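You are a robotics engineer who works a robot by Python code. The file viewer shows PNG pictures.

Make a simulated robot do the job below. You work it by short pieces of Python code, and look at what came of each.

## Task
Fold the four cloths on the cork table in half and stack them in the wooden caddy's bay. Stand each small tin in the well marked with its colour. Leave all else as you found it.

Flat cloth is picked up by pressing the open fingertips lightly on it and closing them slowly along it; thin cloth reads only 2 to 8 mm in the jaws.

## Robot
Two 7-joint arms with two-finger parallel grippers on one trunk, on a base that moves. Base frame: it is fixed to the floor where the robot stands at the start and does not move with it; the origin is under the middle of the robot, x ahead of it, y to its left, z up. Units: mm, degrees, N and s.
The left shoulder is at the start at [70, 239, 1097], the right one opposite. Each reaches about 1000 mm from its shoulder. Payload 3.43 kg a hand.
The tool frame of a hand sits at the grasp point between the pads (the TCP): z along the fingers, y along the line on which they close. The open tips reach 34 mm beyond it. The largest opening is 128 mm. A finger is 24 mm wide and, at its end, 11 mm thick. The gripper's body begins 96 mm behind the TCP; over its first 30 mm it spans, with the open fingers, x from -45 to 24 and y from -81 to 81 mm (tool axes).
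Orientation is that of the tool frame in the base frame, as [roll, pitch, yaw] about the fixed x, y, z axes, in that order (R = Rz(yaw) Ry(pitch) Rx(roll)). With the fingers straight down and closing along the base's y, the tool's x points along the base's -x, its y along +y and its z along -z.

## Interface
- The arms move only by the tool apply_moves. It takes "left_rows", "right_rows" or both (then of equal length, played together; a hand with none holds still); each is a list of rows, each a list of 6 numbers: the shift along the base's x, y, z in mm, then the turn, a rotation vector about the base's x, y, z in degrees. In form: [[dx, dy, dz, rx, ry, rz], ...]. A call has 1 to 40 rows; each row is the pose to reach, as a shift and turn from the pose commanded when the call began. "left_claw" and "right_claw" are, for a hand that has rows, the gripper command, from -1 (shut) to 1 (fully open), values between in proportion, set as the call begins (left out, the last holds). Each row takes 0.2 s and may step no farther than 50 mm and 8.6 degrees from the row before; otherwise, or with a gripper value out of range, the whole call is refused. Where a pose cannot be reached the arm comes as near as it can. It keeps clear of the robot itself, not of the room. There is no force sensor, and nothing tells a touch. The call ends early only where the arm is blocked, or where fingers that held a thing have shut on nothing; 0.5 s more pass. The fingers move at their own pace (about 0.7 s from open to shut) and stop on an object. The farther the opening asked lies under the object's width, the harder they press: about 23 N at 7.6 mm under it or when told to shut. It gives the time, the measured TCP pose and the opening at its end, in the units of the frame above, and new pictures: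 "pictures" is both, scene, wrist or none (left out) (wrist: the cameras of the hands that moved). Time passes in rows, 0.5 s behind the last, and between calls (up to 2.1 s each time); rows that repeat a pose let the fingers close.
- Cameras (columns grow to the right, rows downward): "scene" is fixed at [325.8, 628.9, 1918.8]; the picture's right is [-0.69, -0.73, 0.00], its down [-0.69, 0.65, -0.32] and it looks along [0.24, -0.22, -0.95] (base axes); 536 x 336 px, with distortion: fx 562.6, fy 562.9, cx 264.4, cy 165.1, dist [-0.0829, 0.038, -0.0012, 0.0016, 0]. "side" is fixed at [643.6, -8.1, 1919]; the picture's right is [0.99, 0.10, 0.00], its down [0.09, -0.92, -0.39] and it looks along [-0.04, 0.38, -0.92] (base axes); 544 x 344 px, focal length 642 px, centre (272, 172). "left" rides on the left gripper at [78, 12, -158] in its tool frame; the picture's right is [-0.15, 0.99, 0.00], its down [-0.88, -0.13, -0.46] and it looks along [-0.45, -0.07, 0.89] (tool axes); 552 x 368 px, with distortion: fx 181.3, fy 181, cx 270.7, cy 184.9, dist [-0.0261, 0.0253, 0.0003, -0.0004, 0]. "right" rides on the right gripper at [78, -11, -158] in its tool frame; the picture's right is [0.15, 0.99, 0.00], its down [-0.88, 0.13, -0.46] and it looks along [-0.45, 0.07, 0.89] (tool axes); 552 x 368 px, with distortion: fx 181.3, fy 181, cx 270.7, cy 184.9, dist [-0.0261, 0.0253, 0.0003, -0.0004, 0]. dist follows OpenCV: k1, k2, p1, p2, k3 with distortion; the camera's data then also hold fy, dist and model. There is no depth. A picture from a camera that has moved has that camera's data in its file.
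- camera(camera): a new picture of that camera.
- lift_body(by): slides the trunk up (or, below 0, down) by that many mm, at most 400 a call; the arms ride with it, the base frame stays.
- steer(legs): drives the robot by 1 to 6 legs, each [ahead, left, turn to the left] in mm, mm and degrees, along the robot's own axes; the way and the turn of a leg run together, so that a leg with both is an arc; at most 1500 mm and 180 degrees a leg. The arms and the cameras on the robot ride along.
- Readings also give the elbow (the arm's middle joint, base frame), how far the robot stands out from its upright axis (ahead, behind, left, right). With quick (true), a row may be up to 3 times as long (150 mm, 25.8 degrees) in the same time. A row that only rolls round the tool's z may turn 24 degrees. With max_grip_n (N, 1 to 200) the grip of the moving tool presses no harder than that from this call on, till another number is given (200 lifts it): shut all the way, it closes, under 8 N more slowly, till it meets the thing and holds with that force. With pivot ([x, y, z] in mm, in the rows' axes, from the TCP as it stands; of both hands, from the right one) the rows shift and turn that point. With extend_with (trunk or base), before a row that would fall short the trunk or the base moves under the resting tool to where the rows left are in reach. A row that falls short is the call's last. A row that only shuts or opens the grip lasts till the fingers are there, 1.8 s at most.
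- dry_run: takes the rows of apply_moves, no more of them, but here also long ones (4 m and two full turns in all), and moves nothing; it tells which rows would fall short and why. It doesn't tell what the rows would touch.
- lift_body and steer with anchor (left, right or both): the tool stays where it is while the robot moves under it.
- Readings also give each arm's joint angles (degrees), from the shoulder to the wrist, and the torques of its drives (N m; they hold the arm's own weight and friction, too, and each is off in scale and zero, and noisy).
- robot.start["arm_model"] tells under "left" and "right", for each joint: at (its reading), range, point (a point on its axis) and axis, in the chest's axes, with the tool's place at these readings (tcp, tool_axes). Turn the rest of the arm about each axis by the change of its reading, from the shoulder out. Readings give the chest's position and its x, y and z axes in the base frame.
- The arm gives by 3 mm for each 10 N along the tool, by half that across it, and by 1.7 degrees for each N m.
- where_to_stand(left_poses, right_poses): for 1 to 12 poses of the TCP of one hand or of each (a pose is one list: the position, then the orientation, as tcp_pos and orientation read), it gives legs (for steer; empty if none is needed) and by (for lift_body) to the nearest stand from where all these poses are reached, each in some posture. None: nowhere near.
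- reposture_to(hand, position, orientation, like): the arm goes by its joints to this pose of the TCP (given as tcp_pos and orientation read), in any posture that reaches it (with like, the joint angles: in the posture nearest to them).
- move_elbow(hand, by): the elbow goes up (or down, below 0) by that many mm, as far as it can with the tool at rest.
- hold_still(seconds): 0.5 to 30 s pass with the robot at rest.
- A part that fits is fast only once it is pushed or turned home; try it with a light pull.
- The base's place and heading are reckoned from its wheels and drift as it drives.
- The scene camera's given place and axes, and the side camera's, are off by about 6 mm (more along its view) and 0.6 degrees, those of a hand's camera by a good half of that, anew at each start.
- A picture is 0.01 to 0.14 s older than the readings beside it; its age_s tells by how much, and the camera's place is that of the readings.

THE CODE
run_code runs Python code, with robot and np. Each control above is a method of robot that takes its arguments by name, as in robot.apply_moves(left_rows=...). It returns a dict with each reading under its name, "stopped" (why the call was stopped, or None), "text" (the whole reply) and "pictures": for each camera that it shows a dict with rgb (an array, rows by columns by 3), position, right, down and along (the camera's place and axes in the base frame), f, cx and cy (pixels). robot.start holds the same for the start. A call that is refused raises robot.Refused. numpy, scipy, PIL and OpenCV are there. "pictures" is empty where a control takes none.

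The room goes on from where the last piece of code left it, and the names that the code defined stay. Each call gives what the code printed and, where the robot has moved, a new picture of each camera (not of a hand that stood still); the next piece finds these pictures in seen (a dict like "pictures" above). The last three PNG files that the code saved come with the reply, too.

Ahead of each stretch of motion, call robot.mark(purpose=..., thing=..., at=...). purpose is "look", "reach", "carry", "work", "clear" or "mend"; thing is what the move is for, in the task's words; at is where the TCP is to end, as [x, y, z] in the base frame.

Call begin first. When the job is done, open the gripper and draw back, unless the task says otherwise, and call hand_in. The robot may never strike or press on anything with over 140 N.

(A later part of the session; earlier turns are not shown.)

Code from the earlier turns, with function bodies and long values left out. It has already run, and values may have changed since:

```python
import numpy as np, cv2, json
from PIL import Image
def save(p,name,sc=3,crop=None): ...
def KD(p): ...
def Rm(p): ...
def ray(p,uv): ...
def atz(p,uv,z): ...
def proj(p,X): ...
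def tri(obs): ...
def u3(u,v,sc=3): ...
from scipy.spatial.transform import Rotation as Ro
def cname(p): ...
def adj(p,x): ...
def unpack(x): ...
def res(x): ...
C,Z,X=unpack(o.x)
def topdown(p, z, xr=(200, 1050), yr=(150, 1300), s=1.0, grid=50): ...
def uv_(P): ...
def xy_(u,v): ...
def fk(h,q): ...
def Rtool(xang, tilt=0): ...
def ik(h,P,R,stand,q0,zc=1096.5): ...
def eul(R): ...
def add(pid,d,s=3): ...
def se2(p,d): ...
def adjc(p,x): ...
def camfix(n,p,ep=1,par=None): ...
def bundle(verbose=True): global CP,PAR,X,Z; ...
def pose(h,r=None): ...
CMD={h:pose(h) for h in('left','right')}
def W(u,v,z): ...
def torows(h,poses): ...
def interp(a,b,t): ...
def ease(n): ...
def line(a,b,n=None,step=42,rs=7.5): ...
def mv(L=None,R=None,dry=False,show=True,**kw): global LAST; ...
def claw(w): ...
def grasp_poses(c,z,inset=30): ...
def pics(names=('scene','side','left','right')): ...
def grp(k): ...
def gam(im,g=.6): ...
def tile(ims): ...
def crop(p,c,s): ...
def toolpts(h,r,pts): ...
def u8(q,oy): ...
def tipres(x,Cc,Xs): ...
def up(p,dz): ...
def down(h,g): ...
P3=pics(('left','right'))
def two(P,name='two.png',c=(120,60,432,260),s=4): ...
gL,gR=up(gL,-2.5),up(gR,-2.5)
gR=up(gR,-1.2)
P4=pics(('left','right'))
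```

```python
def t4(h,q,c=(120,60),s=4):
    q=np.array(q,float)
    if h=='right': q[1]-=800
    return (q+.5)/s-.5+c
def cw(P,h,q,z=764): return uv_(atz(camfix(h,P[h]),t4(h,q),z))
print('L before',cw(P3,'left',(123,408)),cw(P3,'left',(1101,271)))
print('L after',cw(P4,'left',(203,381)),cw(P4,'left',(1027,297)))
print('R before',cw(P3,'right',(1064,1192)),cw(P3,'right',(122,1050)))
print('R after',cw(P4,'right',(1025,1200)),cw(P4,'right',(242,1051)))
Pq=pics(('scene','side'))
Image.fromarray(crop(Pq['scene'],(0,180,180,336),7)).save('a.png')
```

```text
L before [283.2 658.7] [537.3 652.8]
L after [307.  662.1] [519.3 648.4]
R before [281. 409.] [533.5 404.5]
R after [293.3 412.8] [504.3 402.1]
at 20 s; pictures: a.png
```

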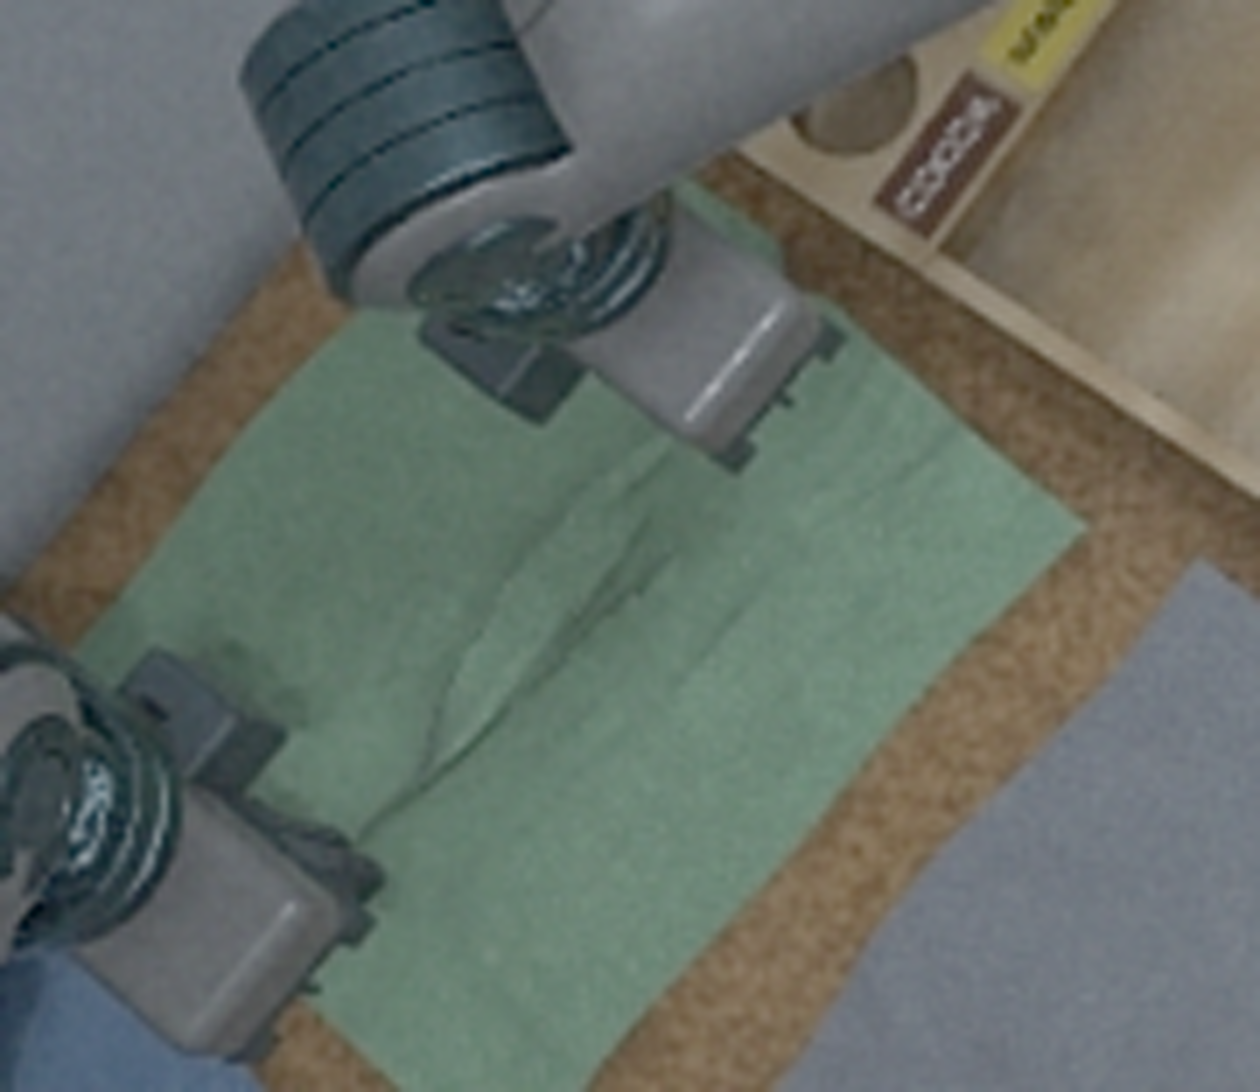

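```python
robot.mark(purpose='work',thing='fold the green cloth',at=[float(a) for a in up(gL,165)[0]])
hL,hR=up(gL,165),up(gR,166.2)
r=mv(line(CMD['left'],hL,n=9),line(CMD['right'],hR,n=9),max_grip_n=200,left_claw=-1,right_claw=-1)
P5=pics();two(P5)
Image.fromarray(crop(P5['scene'],(0,180,180,336),7)).save('a.png')
```

```text
left uv [409.6 625. ] z 958.2 err [-0.2 -0.3  0.2] rot [ 0.1  0.  -0.2] w 2.2 q [102.  24. -94.  86. 101. -91. -29.] tq [29.07, -0.37, 9.57, -0.64, -0.07, 0.03, 0.06]
right uv [406.5 435.8] z 959.2 err [-0.9 -0.4  1.2] rot [-0.2  0.2  0.1] w 1.8 q [  95.   22.  -82.   86.   94. -100.  -24.] tq [28.4, -2.35, 10.96, 2.6, 0.02, -0.51, 0.59]
at 24 s; pictures: scene, right, left, side, two.png, a.png
```

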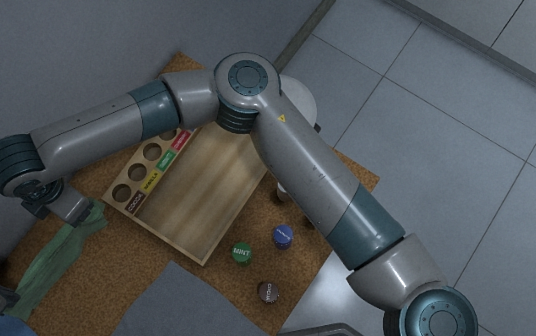

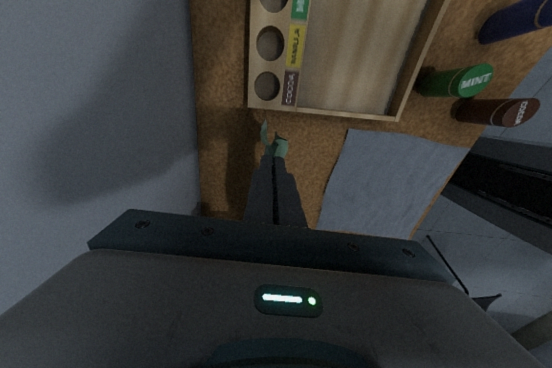

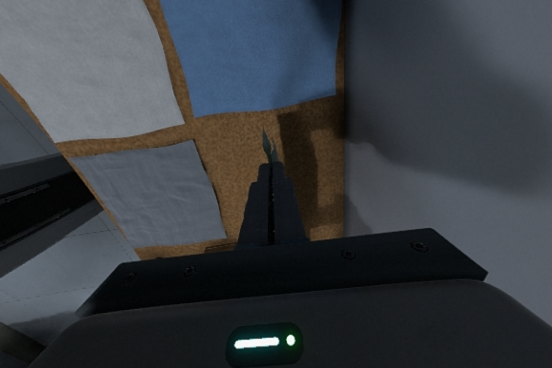

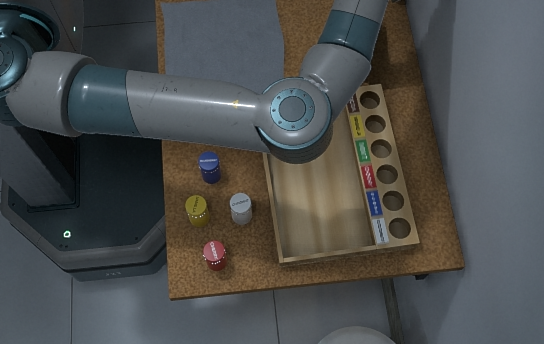

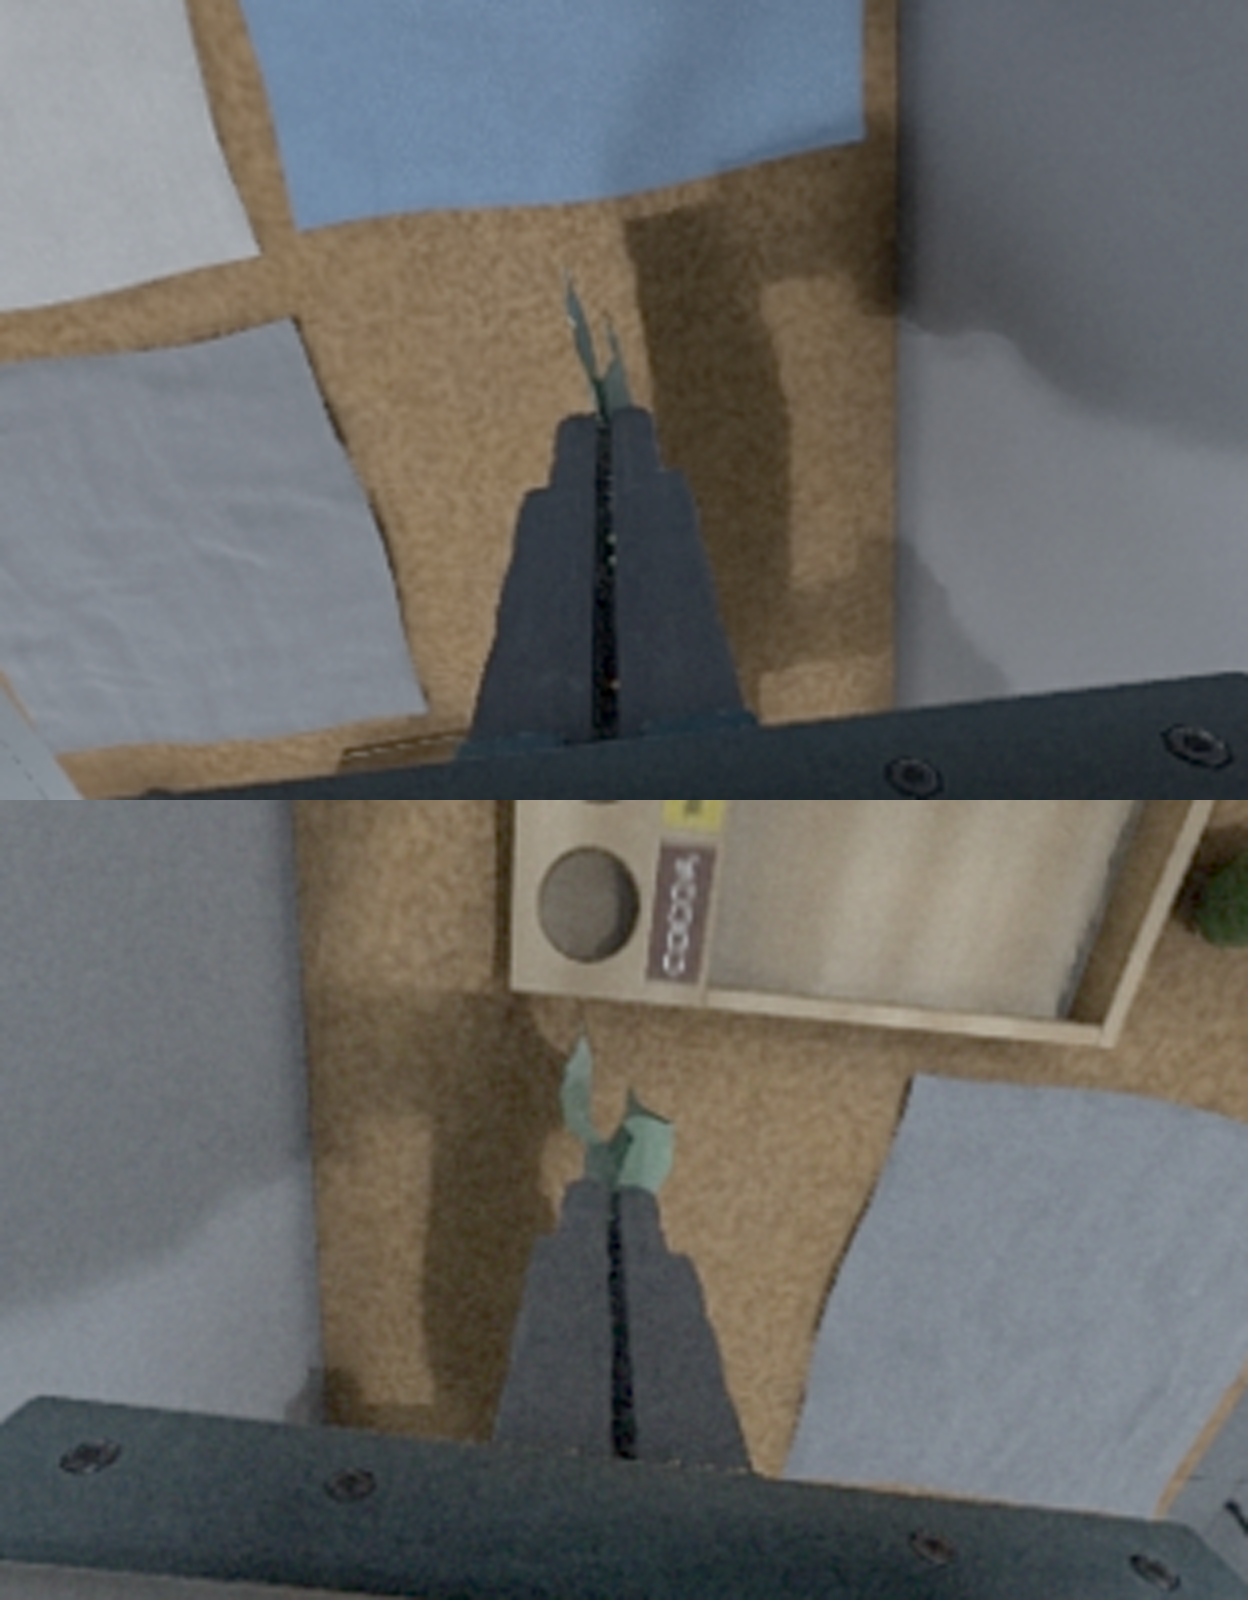

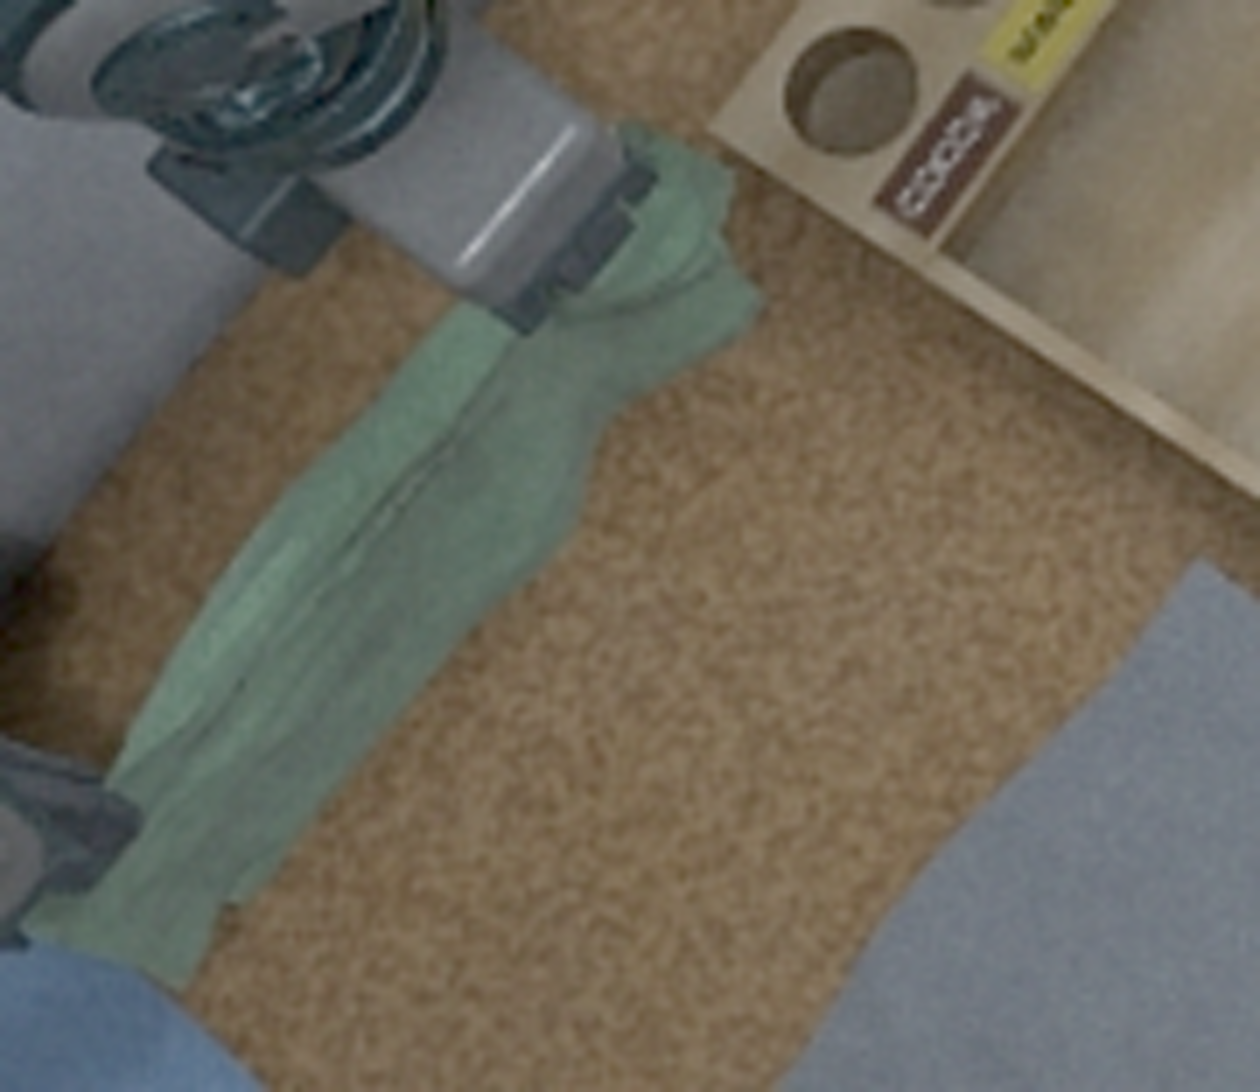

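```python
BC=np.mean([X[k][:2] for k in('bay_nl','bay_nr','bay_fl','bay_fr')],0)
Bb=(X['bay_nl']+X['bay_fl']-X['bay_nr']-X['bay_fr'])[:2];Bb/=np.linalg.norm(Bb);Ba=np.array([Bb[1],-Bb[0]])
BANG=np.degrees(np.arctan2(Bb[1],Bb[0]));print(uv_(BC),BANG)
def ab(P): return np.array([(np.array(P)[:2]-BC)@Ba,(np.array(P)[:2]-BC)@Bb])
print([ab(X[k]) for k in('bay_nl','bay_nr','bay_fl','bay_fr')])
for p,q in[(CP['r2'],u3(1390,5)),(CP['r2'],u3(1240,352)),(camfix('right',P5['right']),t4('right',(1070,1018))),(camfix('right',P5['right']),t4('right',(1147,805)))]:
    o_,d=ray(p,q);t=(-85-ab(o_)[0])/(d[:2]@Ba);print('floor z',(o_+d*t)[2])
def baypair(a,z,tilt,sep,b0=0):
    out=[]
    for sg in(1,-1):
        R=Ro.from_rotvec(-np.radians(tilt)*np.r_[Bb,0]).as_matrix()@Rtool(BANG+(0 if sg>0 else -180))
        tip=np.r_[BC+Ba*a+Bb*(b0+sg*sep/2),z];out.append((tip-34*R[:,2],R))
    return out
from scipy.interpolate import PchipInterpolator
def spline(keys,ns):
    # keys: list of poses (first = start); ns rows per segment; smooth through the keys
    t=np.r_[0,np.cumsum(ns)];R0=keys[0][1]
    Y=np.array([np.r_[p,Ro.from_matrix(R@R0.T).as_rotvec()] for p,R in keys])
    from scipy.interpolate import CubicHermiteSpline
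    D=PchipInterpolator(t,Y)(t,1);D[0]*=.4;D[-1]*=.3
    y=CubicHermiteSpline(t,Y,D)(np.arange(1,t[-1]+1))
    return [(a[:3],Ro.from_rotvec(a[3:]).as_matrix()@R0) for a in y]
def maxstep(h,Pq):
    Q=[CMD[h]]+Pq
    return round(max(np.linalg.norm(b[0]-a[0]) for a,b in zip(Q,Q[1:])),1),round(max(np.degrees(Ro.from_matrix(b[1]@a[1].T).magnitude()) for a,b in zip(Q,Q[1:])),1)
sep=np.linalg.norm(CMD['left'][0]-CMD['right'][0])+1.5
def laykeys(zs,sep,aend=-40):
    return [baypair(*k,sep) for k in[(122,918,10),(98,880,15),(45,850,21),(0,822,26),(-29,max(798,zs+20),30),(aend,zs+12,30)]]
K=laykeys(768,sep)
PL=spline([CMD['left']]+[k[0] for k in K],[10,3,3,3,2,2]);PR=spline([CMD['right']]+[k[1] for k in K],[10,3,3,3,2,2])
print(maxstep('left',PL),maxstep('right',PR))
_=mv(PL,PR,dry=True)
```

```text
[294.  212.8] 104.42322413227643
[array([-84.8, 160.2]), array([ -84.9, -160.3]), array([ 84.8, 160.1]), array([  84.9, -160. ])]
floor z 758.6702391434239
floor z 766.2743061101469
floor z 770.7061947668598
floor z 769.2047742115404
(np.float64(41.0), np.float64(2.5)) (np.float64(41.2), np.float64(2.5))
every row is in reach
at 24 s; pictures: scene, side
```

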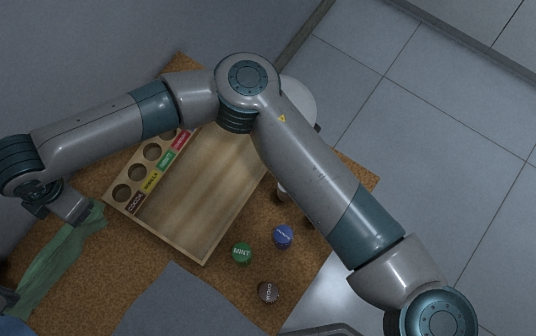

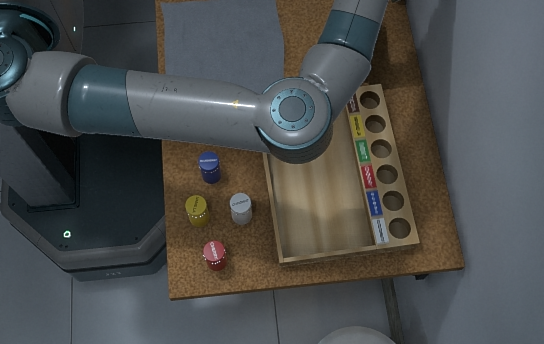

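```python
robot.mark(purpose='carry',thing='green cloth into the bay',at=[float(a) for a in PL[-1][0]])
r=mv(PL,PR)
P6=pics();two(P6,c=(90,40,462,260),s=3.4)
def fixedcrop(P): Image.fromarray(np.concatenate([crop(P['scene'],(100,70,310,280),4),crop(P['side'],(230,70,440,280),4)],1)).save('fx.png')
fixedcrop(P6)
```

```text
left uv [232.9 305.1] z 809.1 err [ 0.1 -0.5 -0.3] rot [ 0.1  0.3 -0. ] w 2.2 q [ 100.  -18. -110.  100.   69.  -81.   36.] tq [22.18, 3.87, 8.22, -0.24, -0.42, -0.17, 0.04]
right uv [240.3 114.8] z 810.2 err [-0.9 -0.4  0.8] rot [ 0.1  0.2 -0.1] w 1.8 q [ 72.  83. -87. 137.  52. -65. -29.] tq [10.07, 2.92, 9.86, 4.5, -0.67, -0.26, 0.56]
at 29 s; pictures: scene, right, left, side, two.png, fx.png
```

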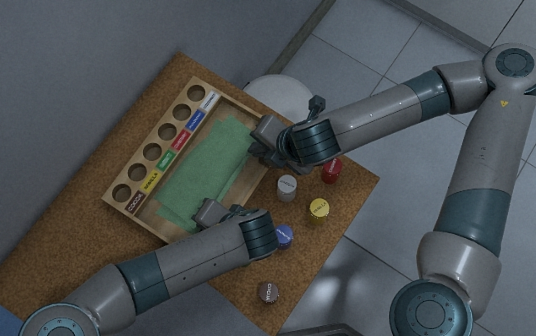

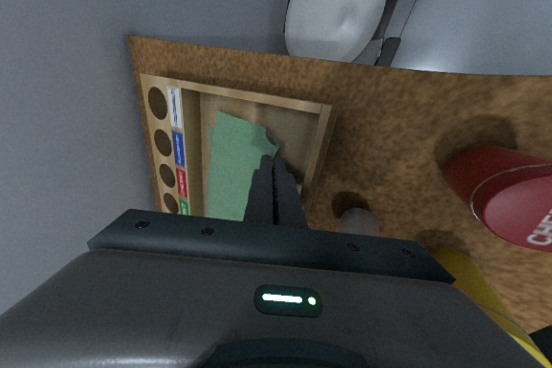

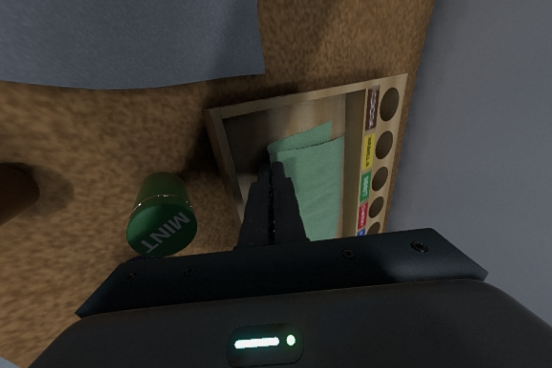

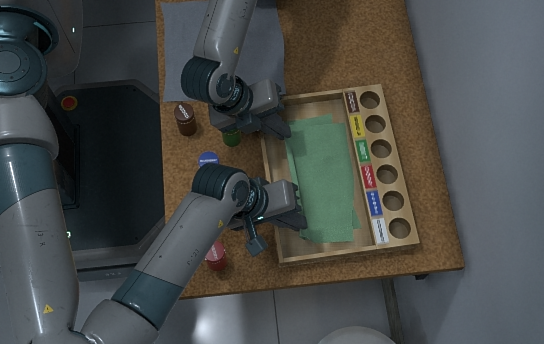

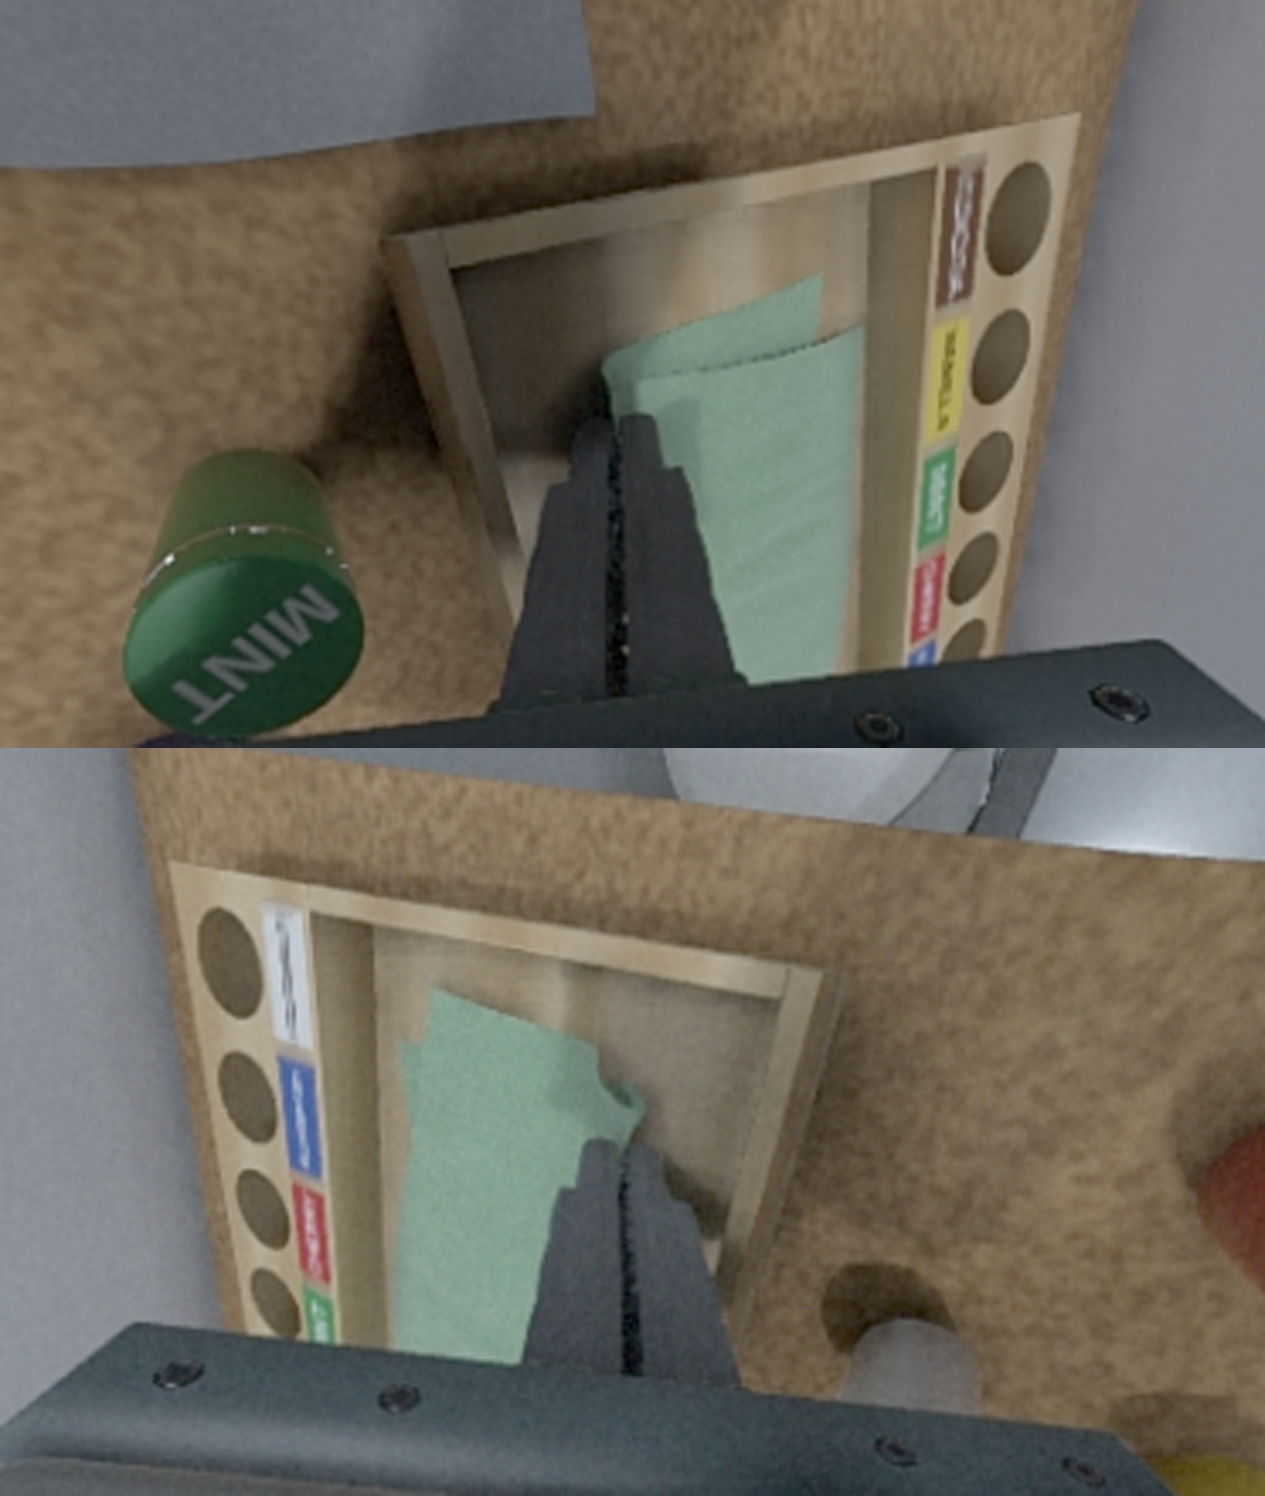

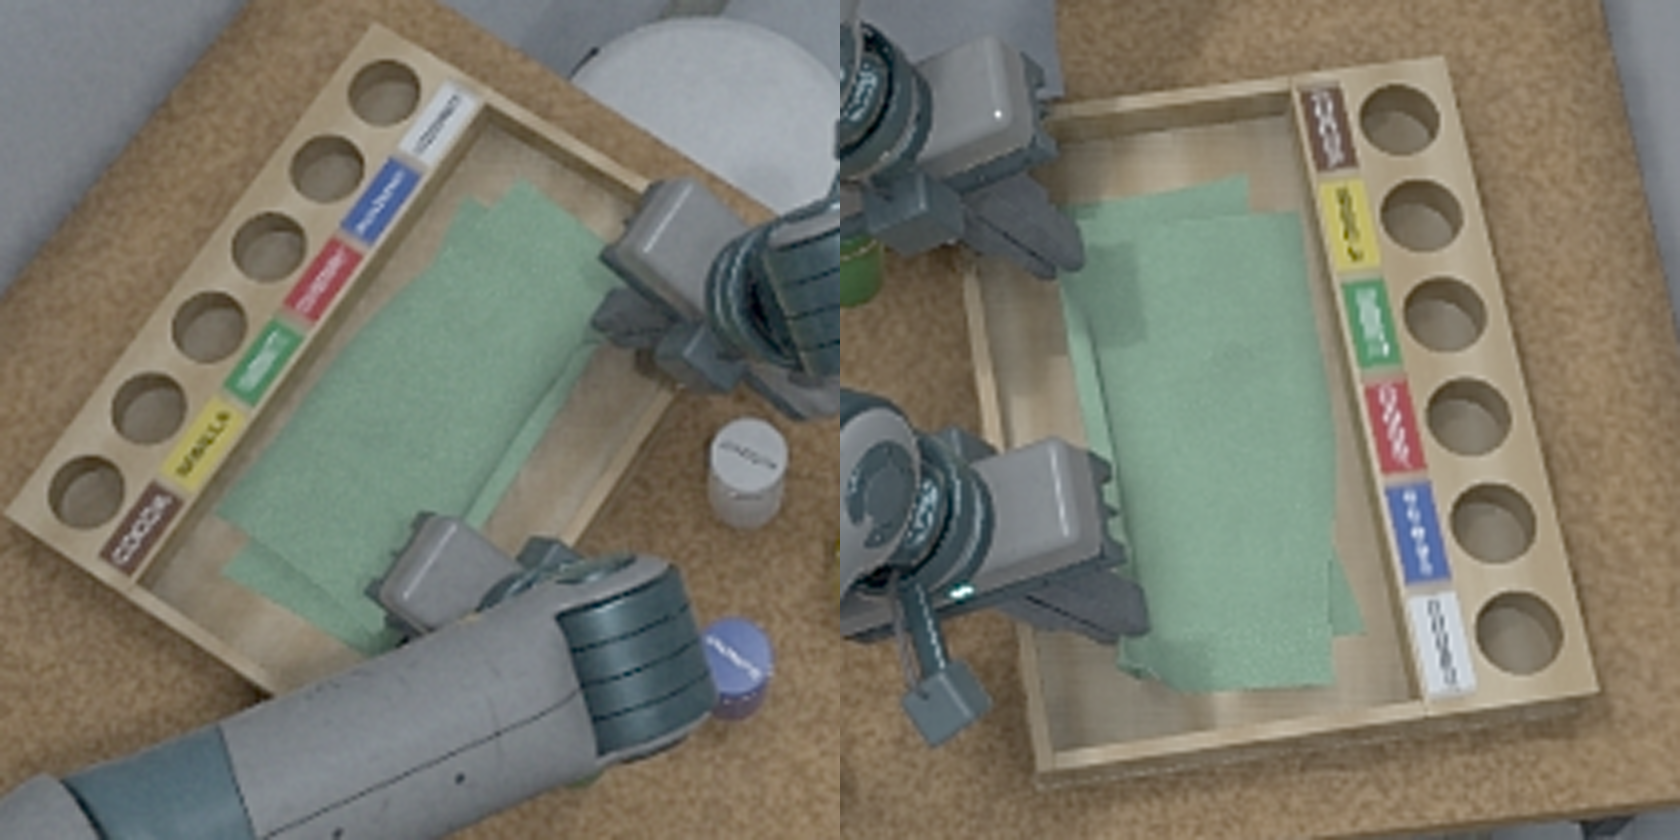

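```python
def back(p,d): return (p[0]-d*p[1][:,2],p[1])
def release(thing,endpair,w=18):
    out=[]
    for h,e in zip(('left','right'),endpair):
        c=CMD[h];out.append([c]+spline([c,back(c,22),back(c,48),e],[2,2,3]))
    robot.mark(purpose='clear',thing=thing,at=[float(a) for a in endpair[0][0]])
    return mv(out[0],out[1],left_claw=claw(w),right_claw=claw(w))
r=release('green cloth',baypair(-60,870,15,sep))
P7=pics();two(P7,c=(90,40,462,260),s=3.4);fixedcrop(P7)
```

```text
left uv [221.  304.8] z 903.4 err [-0.1 -0.3  0.6] rot [ 0.2  0.  -0.1] w 18.0 q [104. -13. -97.  96.  88. -84.  21.] tq [22.6, 4.99, 9.25, -1.5, -0.28, 0.05, 0.02]
right uv [228.4 114.5] z 903.7 err [-1.1 -0.2  0.9] rot [ 0.1 -0.1  0.2] w 18.0 q [ 84.  79. -76. 132.  83. -87. -39.] tq [13.59, -0.94, 10.15, 1.98, -0.23, -0.29, 0.61]
at 32 s; pictures: scene, right, left, side, two.png, fx.png
```

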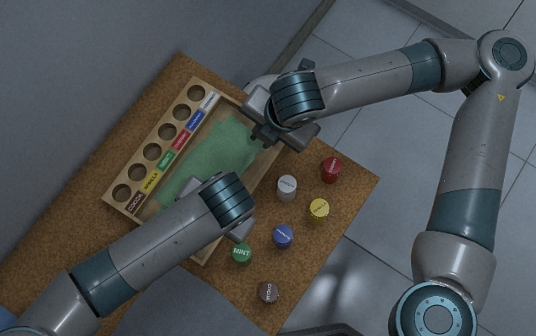

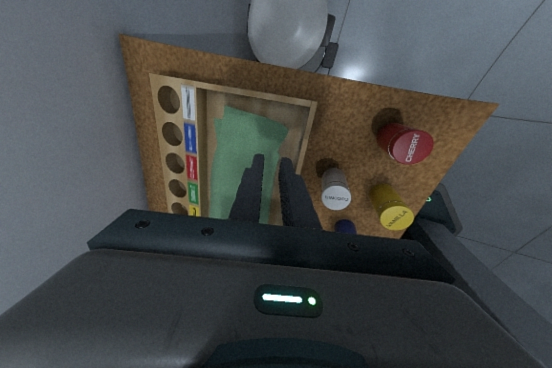

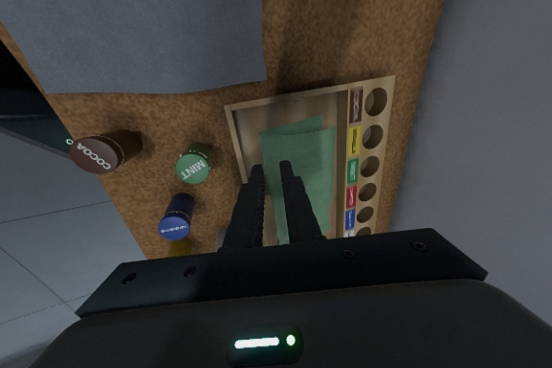

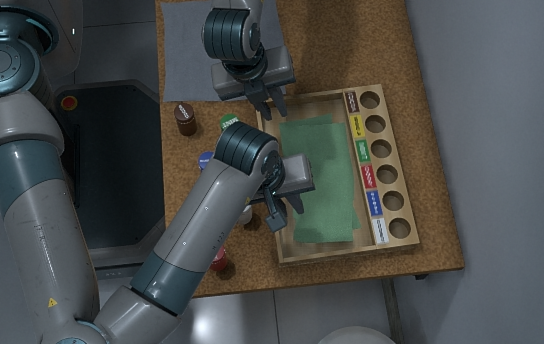

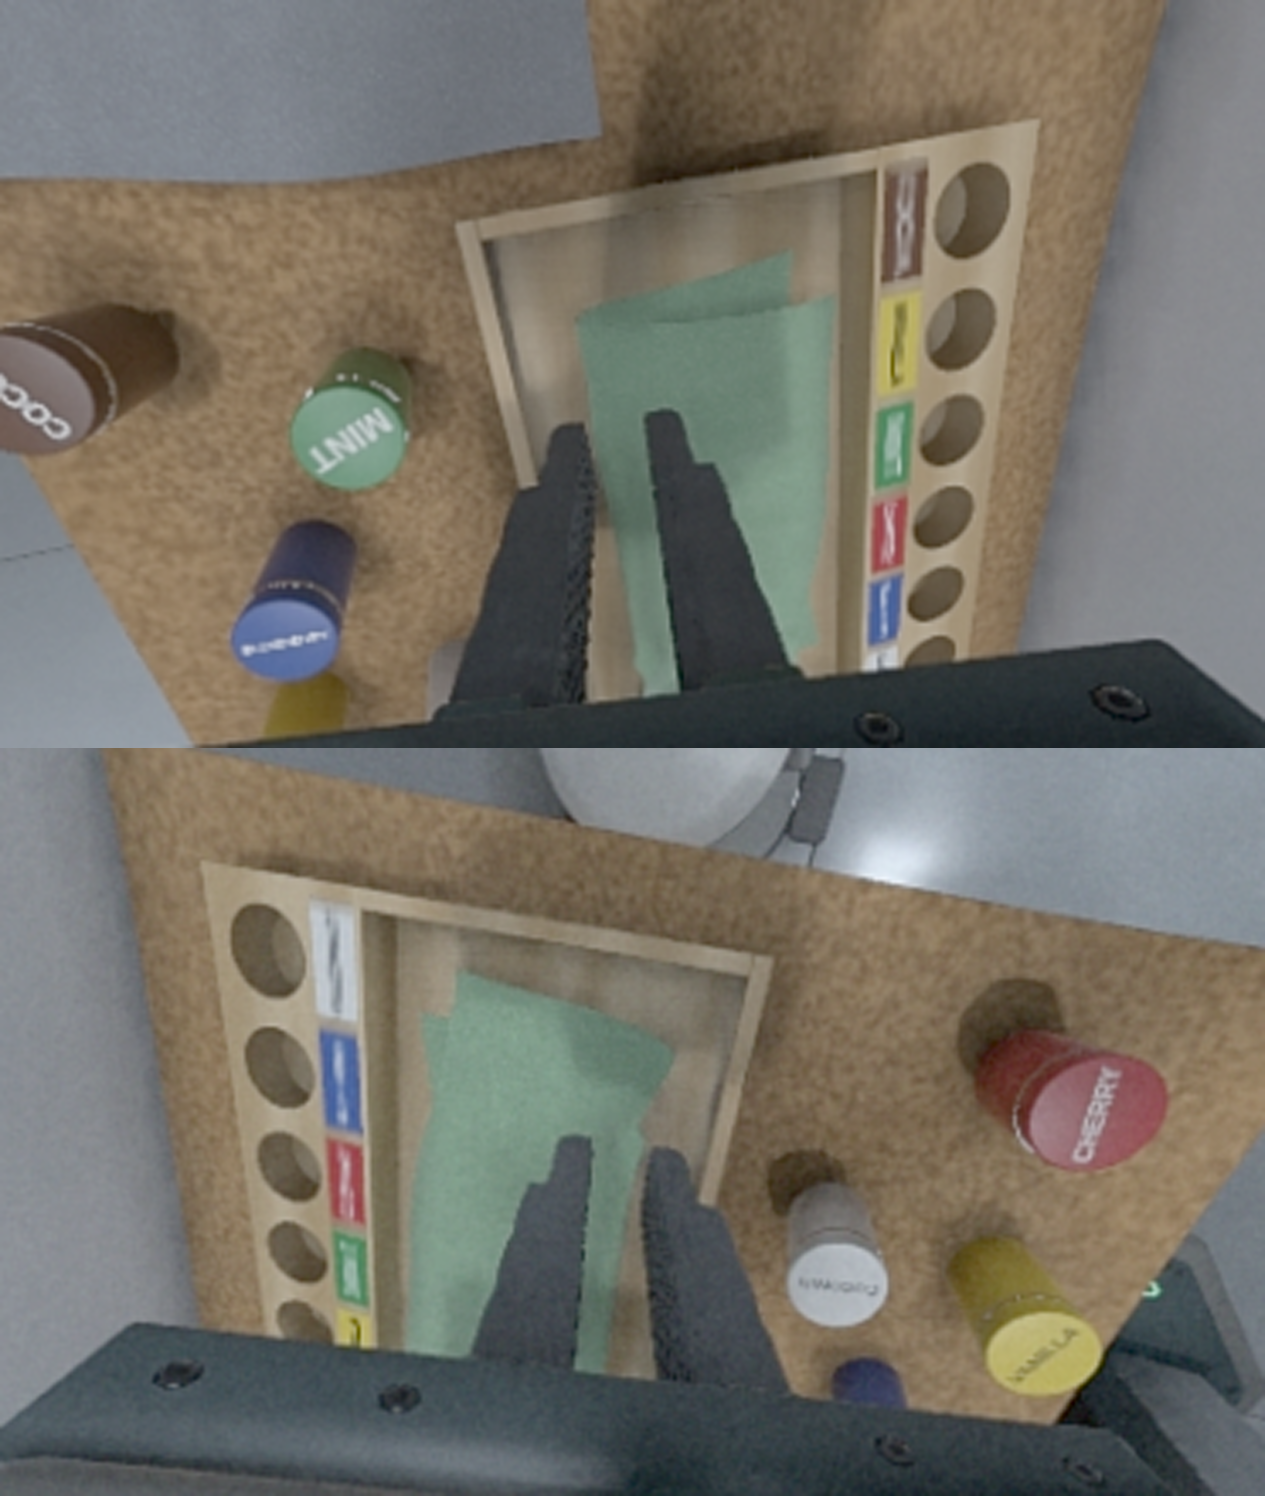

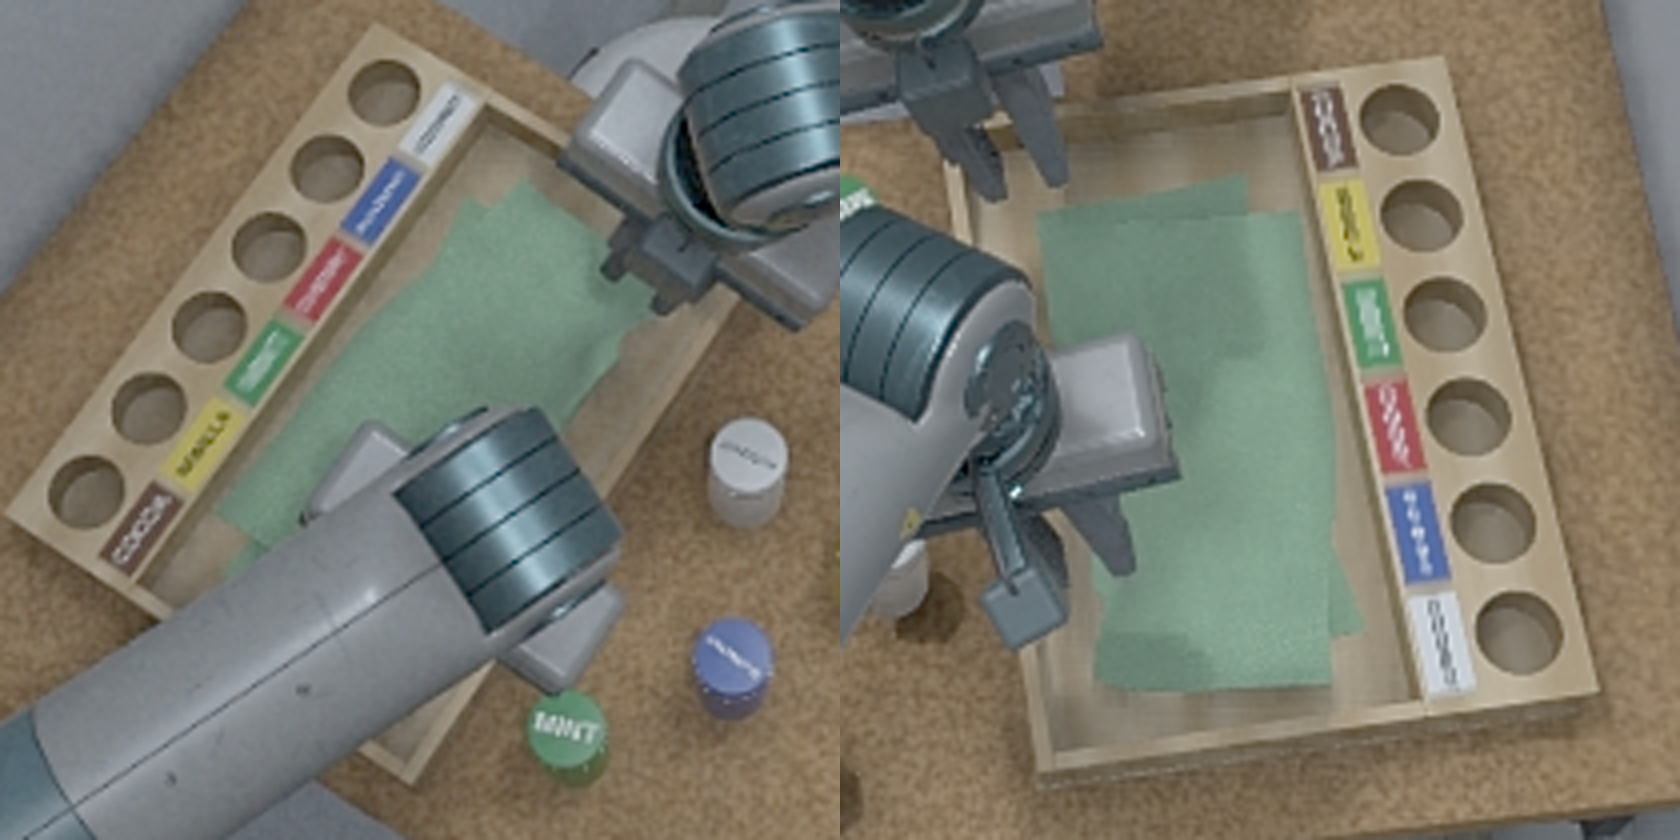

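```python
def rectify(p,z,c,ea,eb,ar,br,s=3.0,grid=20):
    As=np.arange(ar[1],ar[0],-1/s);Bs=np.arange(br[1],br[0],-1/s)
    A,B=np.meshgrid(As,Bs,indexing='ij');Pn=np.c_[c+A.reshape(-1,1)*ea+B.reshape(-1,1)*eb,np.full(A.size,z)]
    cc=(Pn-p['position'])@Rm(p).T;K,D=KD(p)
    a=cc[:,0]/cc[:,2];b=cc[:,1]/cc[:,2];r2=a*a+b*b;k=1+D[0]*r2+D[1]*r2*r2+D[4]*r2**3
    u=K[0,0]*(a*k+2*D[2]*a*b+D[3]*(r2+2*a*a))+K[0,2];v=K[1,1]*(b*k+D[2]*(r2+2*b*b)+2*D[3]*a*b)+K[1,2];u[cc[:,2]<=0]=-9
    im=cv2.remap(gam(p['rgb'],.7),u.reshape(A.shape).astype('f4'),v.reshape(A.shape).astype('f4'),cv2.INTER_CUBIC)
    if grid:
        ov=im.copy()
        for x in range(int(np.ceil(ar[0]/grid))*grid,int(ar[1]),grid):
            r_=int(round((ar[1]-x)*s));cv2.line(ov,(0,r_),(im.shape[1],r_),(255,255,255),1)
            for q in(im,ov): cv2.putText(q,str(x),(2,r_-2),0,.4,(255,255,0),1)
        for y in range(int(np.ceil(br[0]/grid))*grid,int(br[1]),grid):
            r_=int(round((br[1]-y)*s));cv2.line(ov,(r_,0),(r_,im.shape[0]),(255,255,255),1)
            for q in(im,ov): cv2.putText(q,str(y),(r_+2,12),0,.4,(255,255,0),1)
        im=cv2.addWeighted(im,.8,ov,.2,0)
    return im
def bayview(P,z,names=('left','right'),name='bay.png',s=4,grid=20):
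    Image.fromarray(tile([rectify(camfix(n,P[n]),z,BC,Ba,Bb,(-95,95),(-170,170),s,grid) for n in names])).save(name)
bayview(P7,770);bayview(P7,770,('side','scene'),'bay2.png')
```

```text
at 32 s; pictures: bay.png, bay2.png
```

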